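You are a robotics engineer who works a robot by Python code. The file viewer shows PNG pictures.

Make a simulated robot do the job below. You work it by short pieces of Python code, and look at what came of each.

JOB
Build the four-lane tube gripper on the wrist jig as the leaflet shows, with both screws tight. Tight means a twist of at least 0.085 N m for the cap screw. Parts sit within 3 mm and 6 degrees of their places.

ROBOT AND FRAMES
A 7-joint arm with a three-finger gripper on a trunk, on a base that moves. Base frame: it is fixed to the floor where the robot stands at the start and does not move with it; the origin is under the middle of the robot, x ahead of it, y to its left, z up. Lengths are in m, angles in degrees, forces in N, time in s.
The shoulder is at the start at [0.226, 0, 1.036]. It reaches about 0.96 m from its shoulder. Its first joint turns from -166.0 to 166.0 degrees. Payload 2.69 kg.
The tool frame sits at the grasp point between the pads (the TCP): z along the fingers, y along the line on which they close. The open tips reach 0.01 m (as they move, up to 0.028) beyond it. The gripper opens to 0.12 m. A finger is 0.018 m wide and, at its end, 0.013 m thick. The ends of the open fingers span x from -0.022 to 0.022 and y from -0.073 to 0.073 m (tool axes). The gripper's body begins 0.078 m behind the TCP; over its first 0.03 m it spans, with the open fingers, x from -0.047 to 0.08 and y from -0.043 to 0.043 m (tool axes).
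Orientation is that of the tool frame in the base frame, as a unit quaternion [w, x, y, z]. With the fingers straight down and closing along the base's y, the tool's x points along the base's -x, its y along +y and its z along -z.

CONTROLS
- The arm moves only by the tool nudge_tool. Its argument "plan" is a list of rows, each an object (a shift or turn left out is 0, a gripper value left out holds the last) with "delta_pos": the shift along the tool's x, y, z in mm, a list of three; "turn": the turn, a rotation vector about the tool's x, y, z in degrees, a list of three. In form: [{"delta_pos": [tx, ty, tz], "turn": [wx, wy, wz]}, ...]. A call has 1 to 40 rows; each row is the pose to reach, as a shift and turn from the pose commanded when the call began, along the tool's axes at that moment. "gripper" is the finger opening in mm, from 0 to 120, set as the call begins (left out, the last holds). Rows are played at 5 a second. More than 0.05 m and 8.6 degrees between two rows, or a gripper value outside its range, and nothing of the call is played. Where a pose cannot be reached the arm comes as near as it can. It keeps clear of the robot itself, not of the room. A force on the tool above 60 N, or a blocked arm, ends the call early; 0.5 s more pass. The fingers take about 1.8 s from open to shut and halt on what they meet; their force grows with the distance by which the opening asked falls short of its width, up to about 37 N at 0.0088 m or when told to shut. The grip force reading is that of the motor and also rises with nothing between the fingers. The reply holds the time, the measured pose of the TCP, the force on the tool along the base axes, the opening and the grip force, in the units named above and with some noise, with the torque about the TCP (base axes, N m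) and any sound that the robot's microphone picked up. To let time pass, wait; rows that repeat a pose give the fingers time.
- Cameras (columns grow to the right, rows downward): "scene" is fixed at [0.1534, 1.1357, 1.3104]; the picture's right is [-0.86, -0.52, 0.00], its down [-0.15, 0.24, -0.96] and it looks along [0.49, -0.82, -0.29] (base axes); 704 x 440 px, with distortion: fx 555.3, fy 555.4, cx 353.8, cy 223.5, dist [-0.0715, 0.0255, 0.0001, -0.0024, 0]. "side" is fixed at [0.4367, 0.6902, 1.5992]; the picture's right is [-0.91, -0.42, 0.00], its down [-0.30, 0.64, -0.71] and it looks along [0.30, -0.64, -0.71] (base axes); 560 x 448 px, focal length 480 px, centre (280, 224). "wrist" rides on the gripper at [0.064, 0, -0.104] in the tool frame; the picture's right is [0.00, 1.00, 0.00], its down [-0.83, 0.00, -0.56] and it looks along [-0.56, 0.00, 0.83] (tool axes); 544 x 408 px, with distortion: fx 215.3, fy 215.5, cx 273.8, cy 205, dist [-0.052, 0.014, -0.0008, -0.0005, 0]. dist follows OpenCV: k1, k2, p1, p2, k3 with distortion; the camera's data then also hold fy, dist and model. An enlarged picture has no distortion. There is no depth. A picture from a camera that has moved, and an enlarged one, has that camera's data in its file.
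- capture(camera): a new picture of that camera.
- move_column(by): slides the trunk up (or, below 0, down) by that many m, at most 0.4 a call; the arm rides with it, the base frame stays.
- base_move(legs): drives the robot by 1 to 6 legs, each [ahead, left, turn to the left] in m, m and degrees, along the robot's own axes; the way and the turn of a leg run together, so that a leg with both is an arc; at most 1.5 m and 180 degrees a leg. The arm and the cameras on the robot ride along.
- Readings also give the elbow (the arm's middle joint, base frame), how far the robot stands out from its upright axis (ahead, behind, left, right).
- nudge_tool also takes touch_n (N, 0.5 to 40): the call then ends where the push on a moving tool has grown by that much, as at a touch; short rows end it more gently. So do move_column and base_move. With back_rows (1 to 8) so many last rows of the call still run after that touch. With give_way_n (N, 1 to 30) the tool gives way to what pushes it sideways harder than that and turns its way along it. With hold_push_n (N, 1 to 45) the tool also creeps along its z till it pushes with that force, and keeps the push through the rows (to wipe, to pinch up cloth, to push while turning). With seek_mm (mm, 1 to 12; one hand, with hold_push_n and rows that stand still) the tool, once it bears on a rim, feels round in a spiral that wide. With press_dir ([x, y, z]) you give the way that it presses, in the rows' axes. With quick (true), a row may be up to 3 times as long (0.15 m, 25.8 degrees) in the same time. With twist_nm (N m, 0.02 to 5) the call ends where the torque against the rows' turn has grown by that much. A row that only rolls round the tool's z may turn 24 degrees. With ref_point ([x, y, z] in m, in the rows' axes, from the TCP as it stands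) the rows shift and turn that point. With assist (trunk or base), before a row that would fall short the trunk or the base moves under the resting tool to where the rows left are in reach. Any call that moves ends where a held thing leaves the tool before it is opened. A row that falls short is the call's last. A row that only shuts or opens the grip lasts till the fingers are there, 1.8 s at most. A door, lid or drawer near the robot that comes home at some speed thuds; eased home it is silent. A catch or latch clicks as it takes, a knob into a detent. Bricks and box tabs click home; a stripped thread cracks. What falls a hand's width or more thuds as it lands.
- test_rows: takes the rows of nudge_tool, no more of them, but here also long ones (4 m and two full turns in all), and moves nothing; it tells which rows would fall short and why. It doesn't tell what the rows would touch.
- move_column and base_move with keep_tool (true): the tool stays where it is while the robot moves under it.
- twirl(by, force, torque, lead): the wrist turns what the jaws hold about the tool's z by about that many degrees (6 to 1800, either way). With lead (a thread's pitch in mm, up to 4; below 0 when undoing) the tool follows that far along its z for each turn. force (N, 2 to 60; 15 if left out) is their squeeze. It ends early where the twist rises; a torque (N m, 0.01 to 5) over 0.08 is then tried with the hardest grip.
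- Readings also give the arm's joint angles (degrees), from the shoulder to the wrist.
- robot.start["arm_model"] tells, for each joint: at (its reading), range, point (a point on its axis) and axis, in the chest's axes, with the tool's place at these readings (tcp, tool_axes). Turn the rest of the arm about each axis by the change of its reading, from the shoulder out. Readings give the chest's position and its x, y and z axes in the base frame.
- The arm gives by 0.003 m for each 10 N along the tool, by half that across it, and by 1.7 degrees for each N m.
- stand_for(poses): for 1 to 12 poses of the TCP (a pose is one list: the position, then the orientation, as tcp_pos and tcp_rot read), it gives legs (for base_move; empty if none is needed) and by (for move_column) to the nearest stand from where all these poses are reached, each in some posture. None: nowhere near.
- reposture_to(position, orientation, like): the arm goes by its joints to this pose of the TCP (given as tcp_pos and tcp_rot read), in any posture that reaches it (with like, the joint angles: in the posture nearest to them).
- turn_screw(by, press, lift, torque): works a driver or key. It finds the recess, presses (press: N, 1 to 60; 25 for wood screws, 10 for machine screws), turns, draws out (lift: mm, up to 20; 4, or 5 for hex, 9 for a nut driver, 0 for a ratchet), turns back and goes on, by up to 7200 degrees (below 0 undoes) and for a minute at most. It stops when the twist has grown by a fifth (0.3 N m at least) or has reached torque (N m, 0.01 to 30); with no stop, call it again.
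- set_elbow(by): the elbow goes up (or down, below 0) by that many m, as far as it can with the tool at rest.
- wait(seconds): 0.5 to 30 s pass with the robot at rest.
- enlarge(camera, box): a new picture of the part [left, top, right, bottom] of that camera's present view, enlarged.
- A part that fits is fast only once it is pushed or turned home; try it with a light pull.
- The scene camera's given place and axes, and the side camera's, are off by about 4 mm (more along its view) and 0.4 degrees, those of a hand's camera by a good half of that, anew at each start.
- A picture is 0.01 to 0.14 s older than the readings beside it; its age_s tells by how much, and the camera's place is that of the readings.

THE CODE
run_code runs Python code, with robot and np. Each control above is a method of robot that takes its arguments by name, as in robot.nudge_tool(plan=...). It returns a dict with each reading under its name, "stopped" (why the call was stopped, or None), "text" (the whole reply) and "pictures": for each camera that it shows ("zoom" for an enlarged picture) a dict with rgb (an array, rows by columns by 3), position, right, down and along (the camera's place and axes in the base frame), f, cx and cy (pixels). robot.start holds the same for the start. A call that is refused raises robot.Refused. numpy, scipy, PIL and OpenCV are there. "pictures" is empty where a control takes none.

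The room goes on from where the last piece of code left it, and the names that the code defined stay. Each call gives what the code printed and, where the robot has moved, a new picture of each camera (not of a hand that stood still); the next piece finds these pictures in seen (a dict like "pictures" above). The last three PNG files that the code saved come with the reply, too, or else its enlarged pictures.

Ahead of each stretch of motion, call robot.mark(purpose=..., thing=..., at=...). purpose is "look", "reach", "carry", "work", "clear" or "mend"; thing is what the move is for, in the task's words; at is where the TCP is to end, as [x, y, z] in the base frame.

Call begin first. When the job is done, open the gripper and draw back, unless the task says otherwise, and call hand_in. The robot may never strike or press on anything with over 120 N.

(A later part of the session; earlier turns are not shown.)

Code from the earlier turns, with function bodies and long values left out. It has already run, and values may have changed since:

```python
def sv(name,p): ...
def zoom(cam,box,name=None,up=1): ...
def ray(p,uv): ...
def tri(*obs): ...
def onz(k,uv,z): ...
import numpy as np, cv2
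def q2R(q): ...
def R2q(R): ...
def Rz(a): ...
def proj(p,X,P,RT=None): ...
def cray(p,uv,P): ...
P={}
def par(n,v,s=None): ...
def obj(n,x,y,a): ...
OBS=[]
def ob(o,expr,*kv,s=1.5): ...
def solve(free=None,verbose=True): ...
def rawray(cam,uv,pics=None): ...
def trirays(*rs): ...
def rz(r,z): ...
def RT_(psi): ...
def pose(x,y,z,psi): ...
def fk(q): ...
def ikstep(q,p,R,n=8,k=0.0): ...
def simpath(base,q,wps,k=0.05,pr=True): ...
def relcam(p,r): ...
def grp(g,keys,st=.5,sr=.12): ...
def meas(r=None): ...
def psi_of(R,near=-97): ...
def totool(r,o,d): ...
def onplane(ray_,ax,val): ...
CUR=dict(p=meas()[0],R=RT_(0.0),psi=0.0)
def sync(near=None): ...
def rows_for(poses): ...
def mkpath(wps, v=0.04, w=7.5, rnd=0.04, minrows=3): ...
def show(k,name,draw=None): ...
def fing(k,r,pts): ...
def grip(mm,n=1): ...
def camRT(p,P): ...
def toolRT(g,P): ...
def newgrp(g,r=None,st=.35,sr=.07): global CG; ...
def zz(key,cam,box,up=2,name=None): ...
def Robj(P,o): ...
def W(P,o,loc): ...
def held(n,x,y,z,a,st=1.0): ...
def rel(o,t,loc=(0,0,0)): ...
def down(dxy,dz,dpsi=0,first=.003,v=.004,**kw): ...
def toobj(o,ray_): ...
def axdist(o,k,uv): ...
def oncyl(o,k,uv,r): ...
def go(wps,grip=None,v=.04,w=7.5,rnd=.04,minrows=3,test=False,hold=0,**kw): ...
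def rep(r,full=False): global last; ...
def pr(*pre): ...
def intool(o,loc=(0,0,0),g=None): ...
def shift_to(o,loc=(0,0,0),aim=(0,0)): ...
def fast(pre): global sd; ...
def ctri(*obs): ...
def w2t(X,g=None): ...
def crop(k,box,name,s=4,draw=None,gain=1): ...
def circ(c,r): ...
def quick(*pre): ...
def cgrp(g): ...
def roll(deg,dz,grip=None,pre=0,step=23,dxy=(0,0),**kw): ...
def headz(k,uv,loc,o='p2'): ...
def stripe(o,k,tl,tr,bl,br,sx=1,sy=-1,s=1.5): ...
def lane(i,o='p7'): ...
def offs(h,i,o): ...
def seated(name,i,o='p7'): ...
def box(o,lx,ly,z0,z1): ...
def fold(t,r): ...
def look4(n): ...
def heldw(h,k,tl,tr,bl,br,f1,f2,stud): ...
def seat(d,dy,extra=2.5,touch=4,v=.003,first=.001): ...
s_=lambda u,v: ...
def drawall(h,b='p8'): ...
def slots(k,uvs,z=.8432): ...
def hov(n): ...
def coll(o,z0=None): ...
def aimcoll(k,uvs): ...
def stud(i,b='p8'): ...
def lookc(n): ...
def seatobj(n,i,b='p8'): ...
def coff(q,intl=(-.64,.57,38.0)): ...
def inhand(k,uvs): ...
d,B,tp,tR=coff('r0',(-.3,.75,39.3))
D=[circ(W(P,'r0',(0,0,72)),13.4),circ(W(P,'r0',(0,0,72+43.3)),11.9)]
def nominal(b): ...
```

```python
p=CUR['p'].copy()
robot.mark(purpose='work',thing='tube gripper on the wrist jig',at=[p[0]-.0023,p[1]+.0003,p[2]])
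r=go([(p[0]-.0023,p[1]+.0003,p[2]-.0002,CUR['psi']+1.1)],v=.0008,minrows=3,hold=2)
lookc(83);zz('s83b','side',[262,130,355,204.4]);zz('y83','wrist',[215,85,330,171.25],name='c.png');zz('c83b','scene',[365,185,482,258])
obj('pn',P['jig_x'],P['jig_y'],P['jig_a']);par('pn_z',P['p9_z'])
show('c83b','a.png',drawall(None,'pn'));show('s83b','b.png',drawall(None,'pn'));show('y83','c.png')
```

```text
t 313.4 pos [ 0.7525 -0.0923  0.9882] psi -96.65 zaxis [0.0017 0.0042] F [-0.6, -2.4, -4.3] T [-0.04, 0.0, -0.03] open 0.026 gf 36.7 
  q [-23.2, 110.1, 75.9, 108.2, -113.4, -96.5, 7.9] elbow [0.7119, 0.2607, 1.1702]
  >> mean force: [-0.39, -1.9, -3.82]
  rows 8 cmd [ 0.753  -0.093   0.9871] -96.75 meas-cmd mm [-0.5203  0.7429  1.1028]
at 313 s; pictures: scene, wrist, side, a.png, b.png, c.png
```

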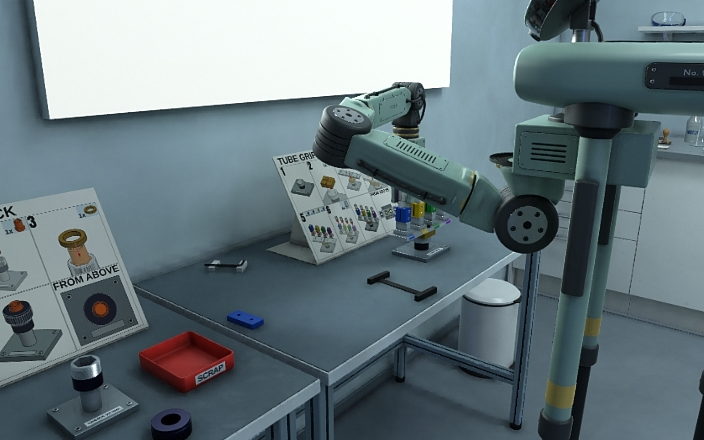

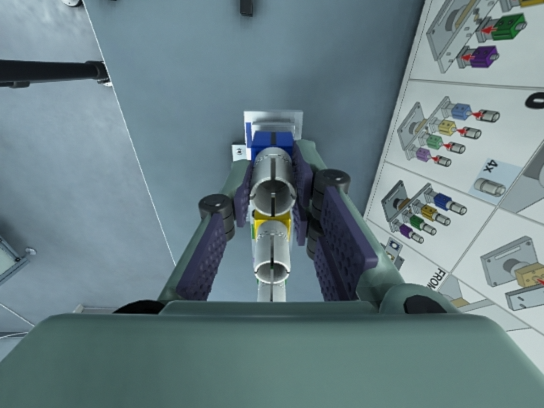

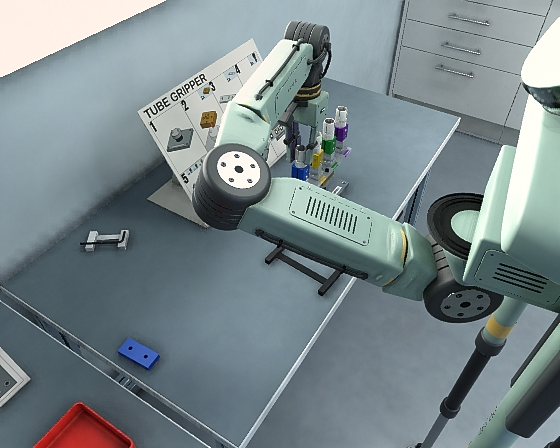

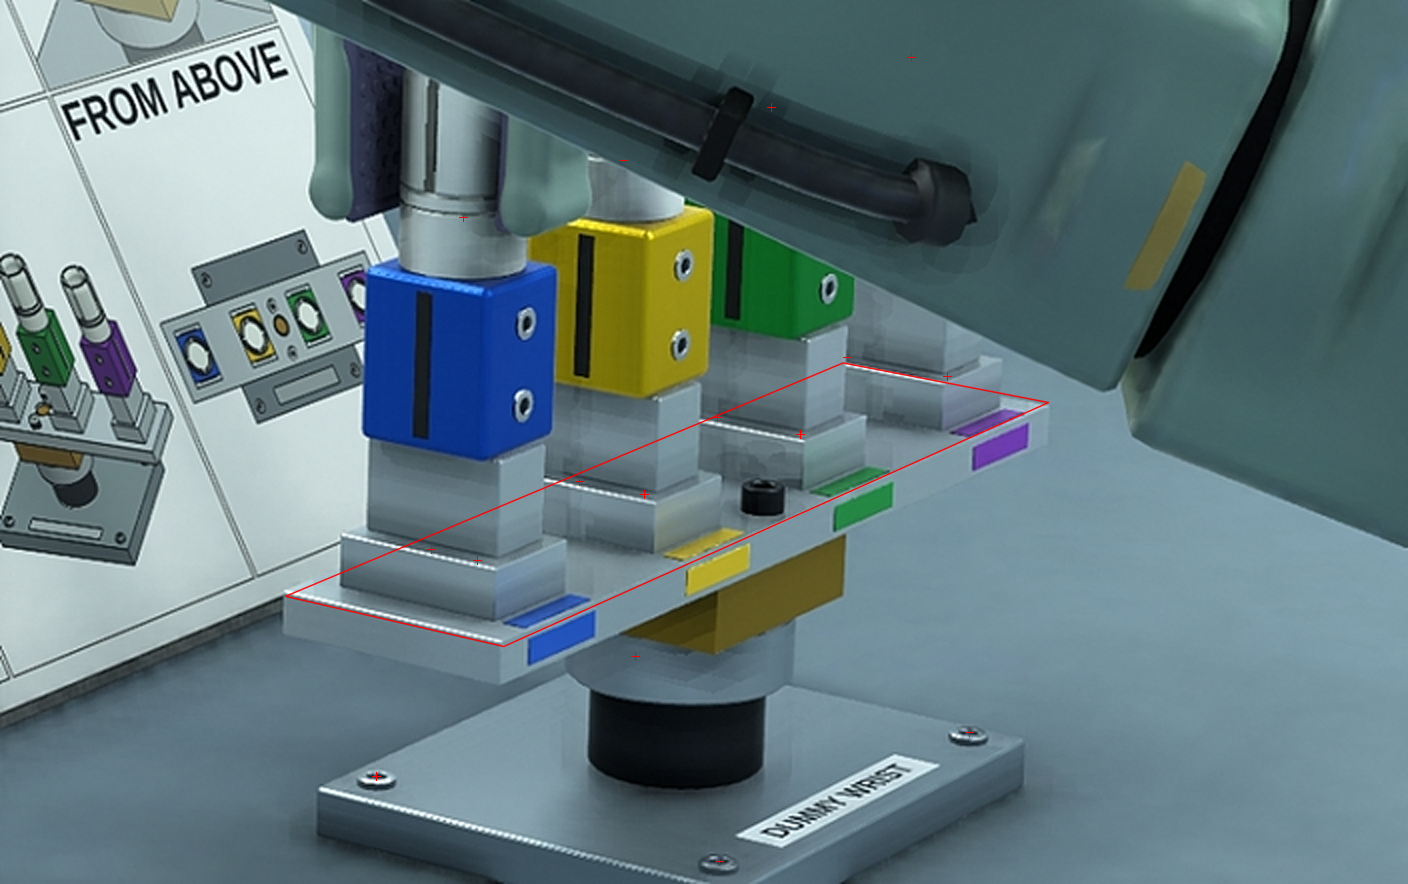

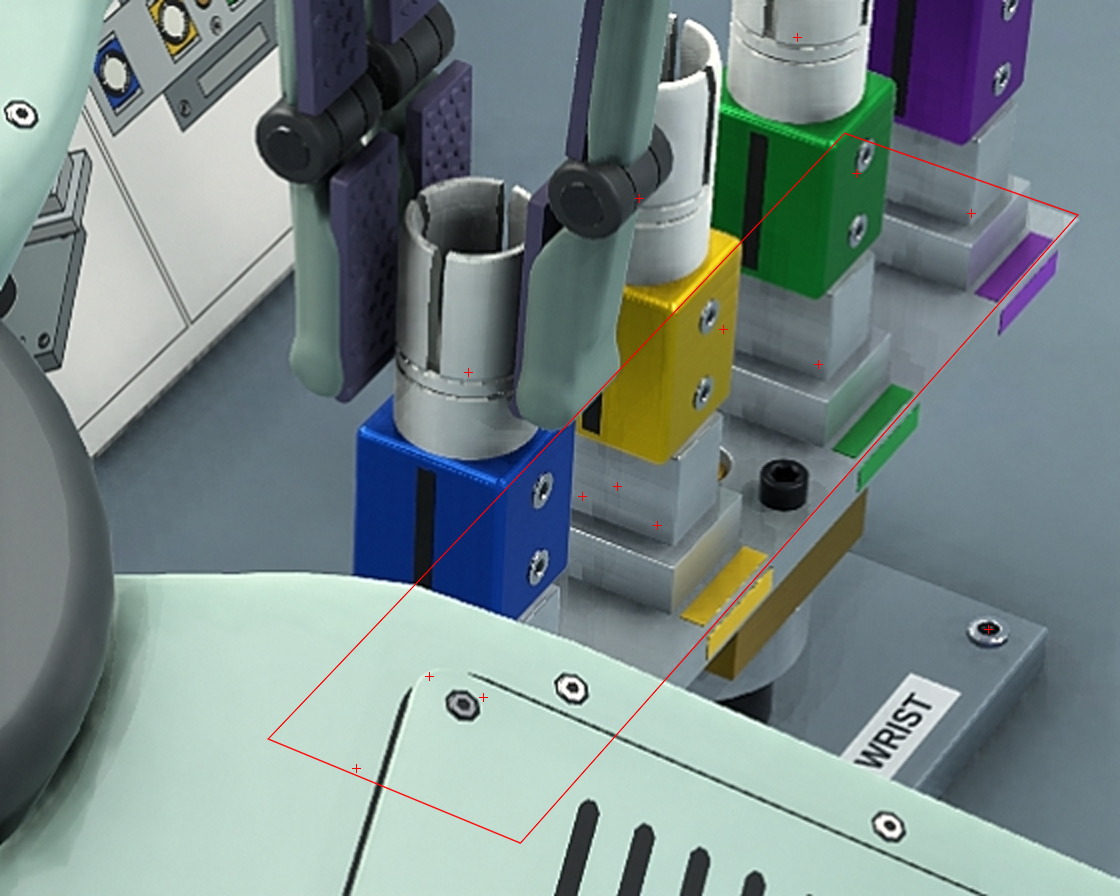

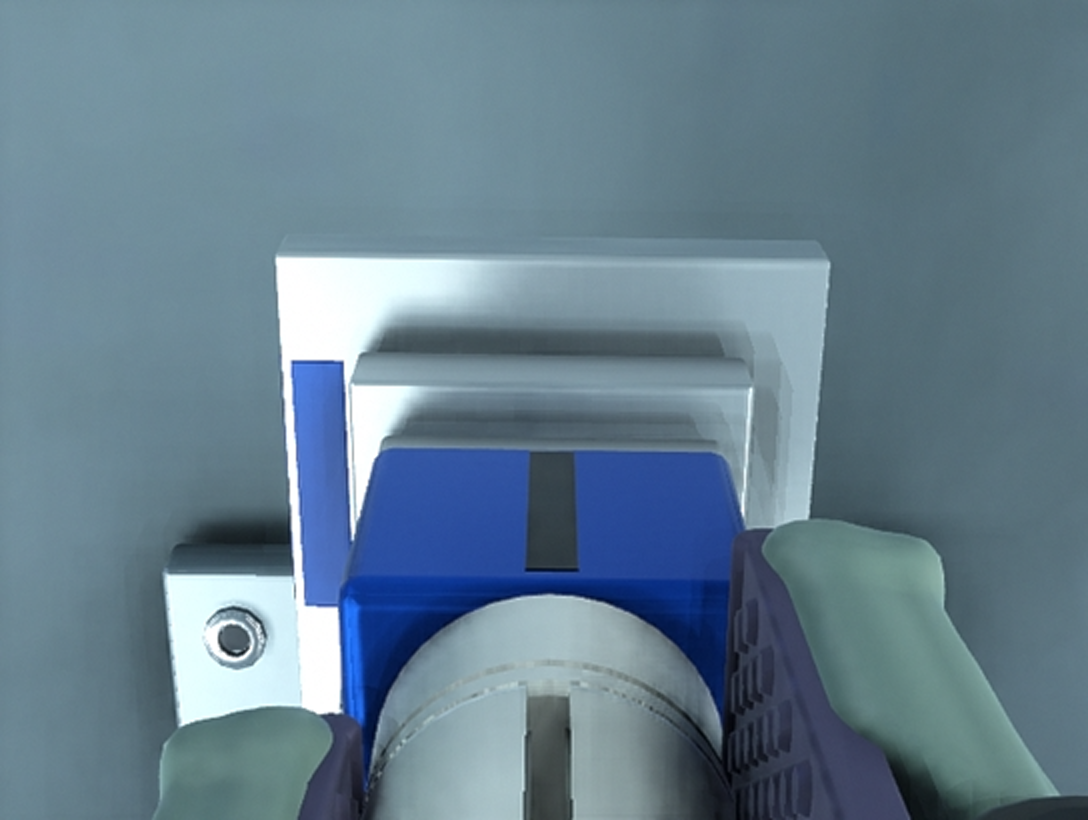

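```python
p=CUR['p'].copy()
robot.mark(purpose='clear',thing='tube gripper on the wrist jig',at=[.80,.16,1.10])
r=go([(p[0],p[1],p[2]-.0016,CUR['psi'])],v=.001,minrows=2)
r=grip(60)
wp=[(p[0],p[1],1.045,CUR['psi']),(.80,.16,1.10,CUR['psi'])]
r=go(wp,v=.04,rnd=.03,hold=2)
zz('s84','side',[255,95,395,215],name='a.png');zz('c84','scene',[355,165,495,265],name='b.png')
cgrp('g84')
```

```text
t 315.1 pos [ 0.7527 -0.093   0.9879] psi -96.57 zaxis [0.0017 0.0042] F [0.5, 1.2, 1.2] T [-0.08, 0.08, -0.03] open 0.026 gf 36.9 
  q [-23.2, 109.9, 76.0, 108.2, -113.3, -96.4, 7.8] elbow [0.7143, 0.259, 1.171]
  rows 5 cmd [ 0.753  -0.093   0.9855] -96.75 meas-cmd mm [-0.3203  0.0429  2.4028]
t 316.1 pos [ 0.7526 -0.0931  0.9878] psi -96.57 zaxis [0.0017 0.0042] F [0.3, 0.0, 0.1] T [-0.03, -0.02, -0.01] open 0.0601 gf 0.0 
  q [-23.3, 109.9, 76.0, 108.3, -113.3, -96.4, 7.8] elbow [0.7124, 0.2623, 1.1697]
  >> mean force: [0.03, 0.45, 0.35]
t 318.8 pos [0.7981 0.1588 1.1028] psi -96.65 zaxis [0.0015 0.0013] F [-0.4, -0.1, -0.3] T [0.04, 0.03, -0.04] open 0.0601 gf 0.0 
  q [-57.6, 113.0, 61.1, 102.4, -120.5, -110.5, 40.2] elbow [0.5912, 0.4178, 1.1948]
  >> mean force: [0.15, 0.19, -0.26]
  rows 13 cmd [0.8  0.16 1.1 ] -96.75 meas-cmd mm [-1.9 -1.2  2.8]
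at 319 s; pictures: scene, wrist, side, a.png, b.png
```

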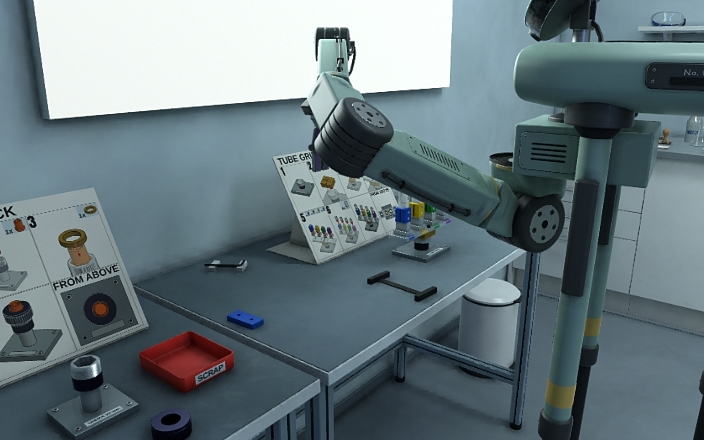

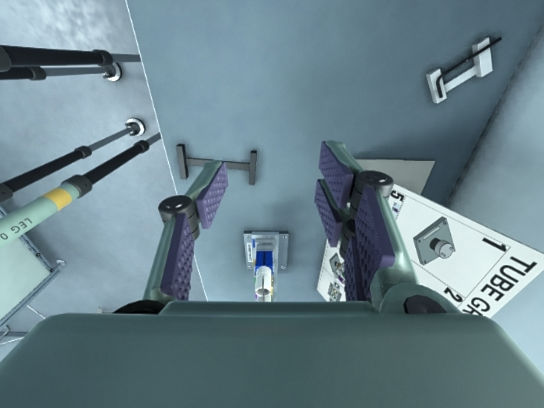

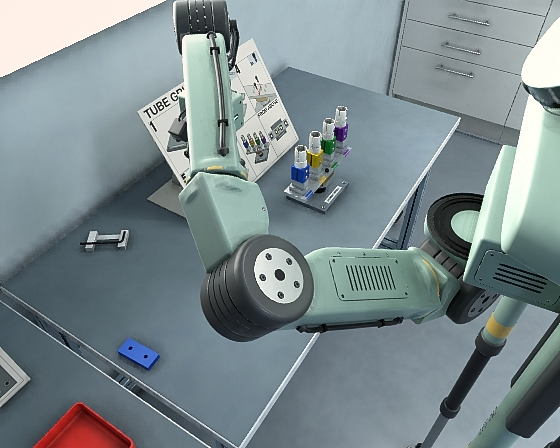

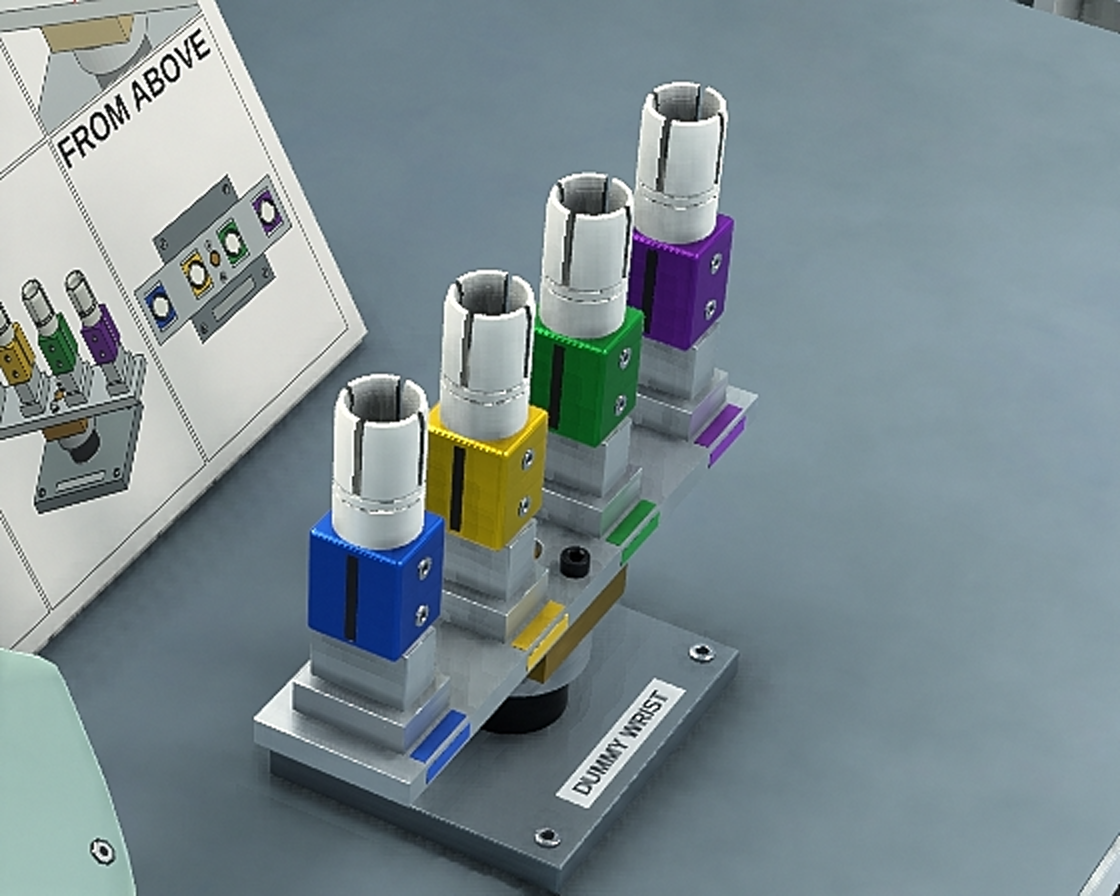

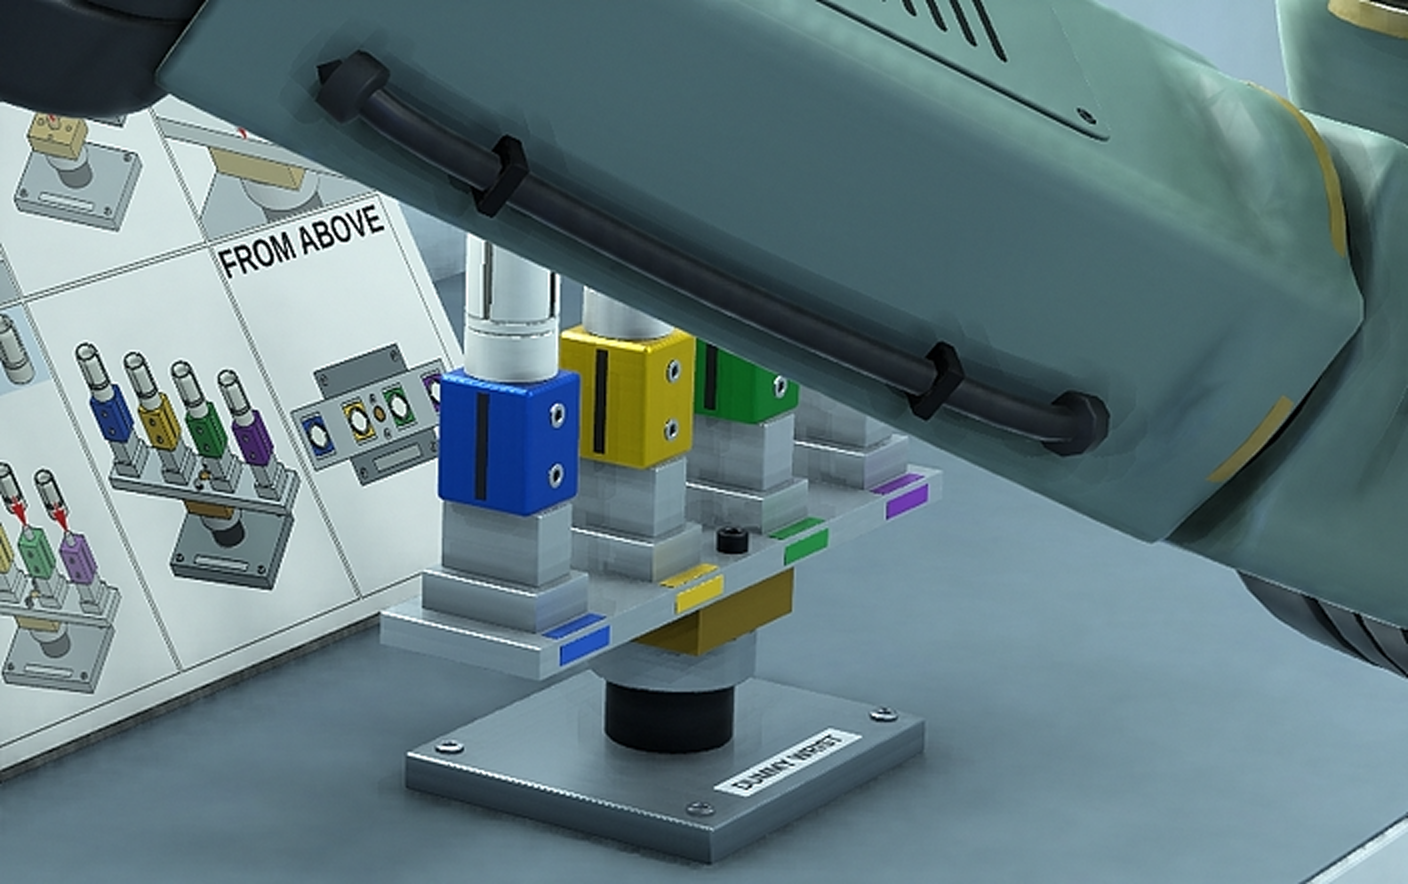

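```python
D=box('pn',P['rL'],P['rW'],0,P['rH'])[1:]
for i in range(4):
    n='n%d'%i;seated(n,i,'pn');P[n+'_z']+=.55
    D+=box(n,P['fL'],P['fW'],0,P['fH'])[1:]+[circ(W(P,n,(0,0,72+43.4)),11.9)]
zz('s85a','side',[272,100,365,174.4]);zz('s85b','side',[262,140,355,214.4]);zz('c85','scene',[365,190,482,263])
show('s85a','a.png',D);show('s85b','b.png',D);show('c85','c.png',D)
```

```text
at 319 s; pictures: a.png, b.png, c.png
```

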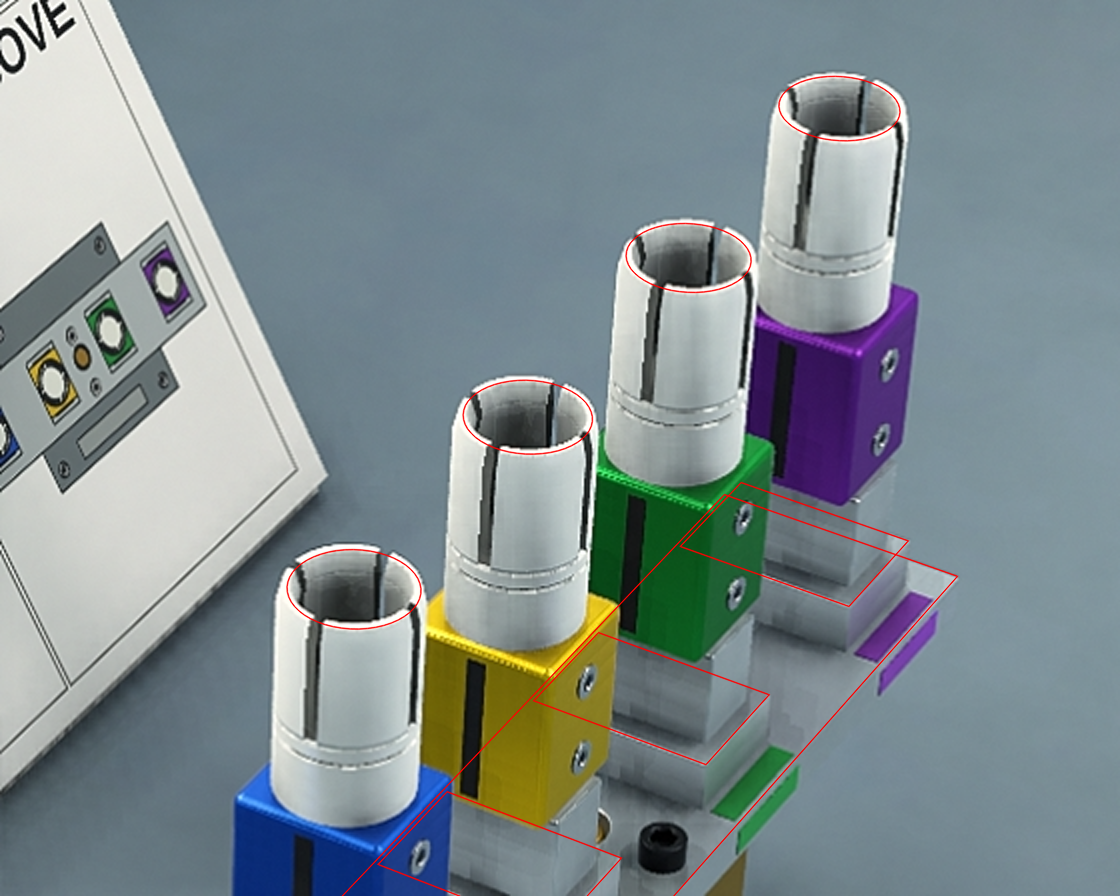

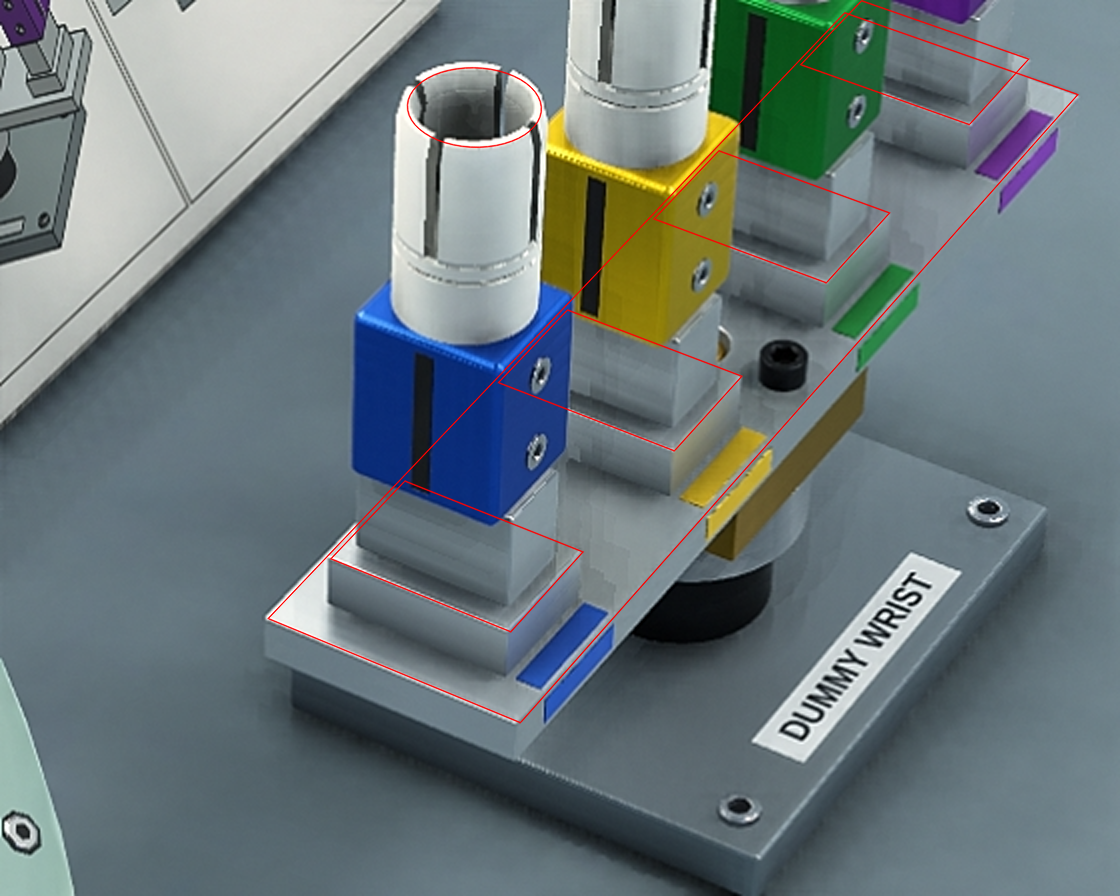

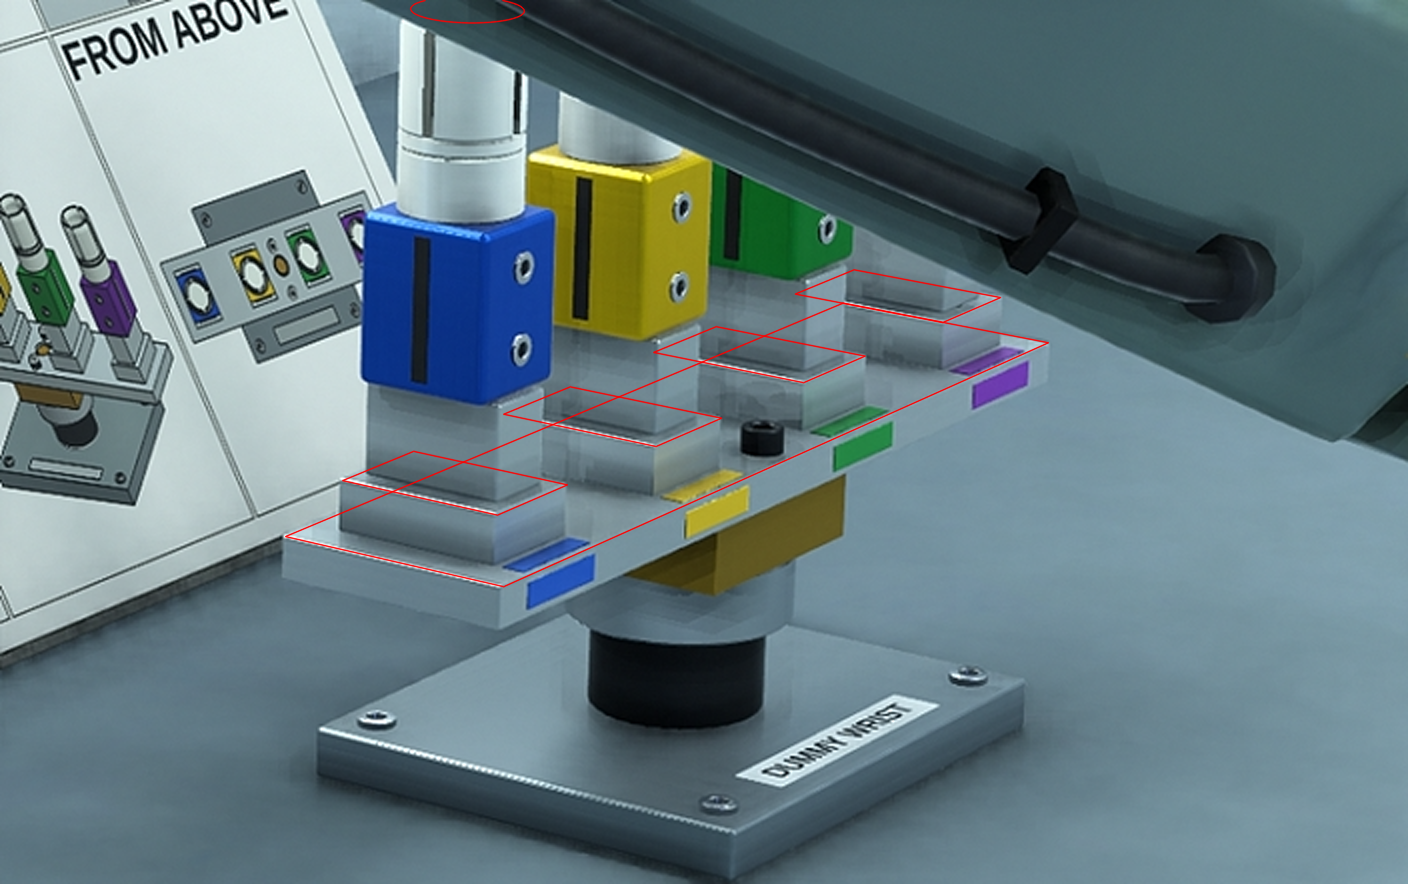

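Request:
hand_in()

```text
Handed in.
```

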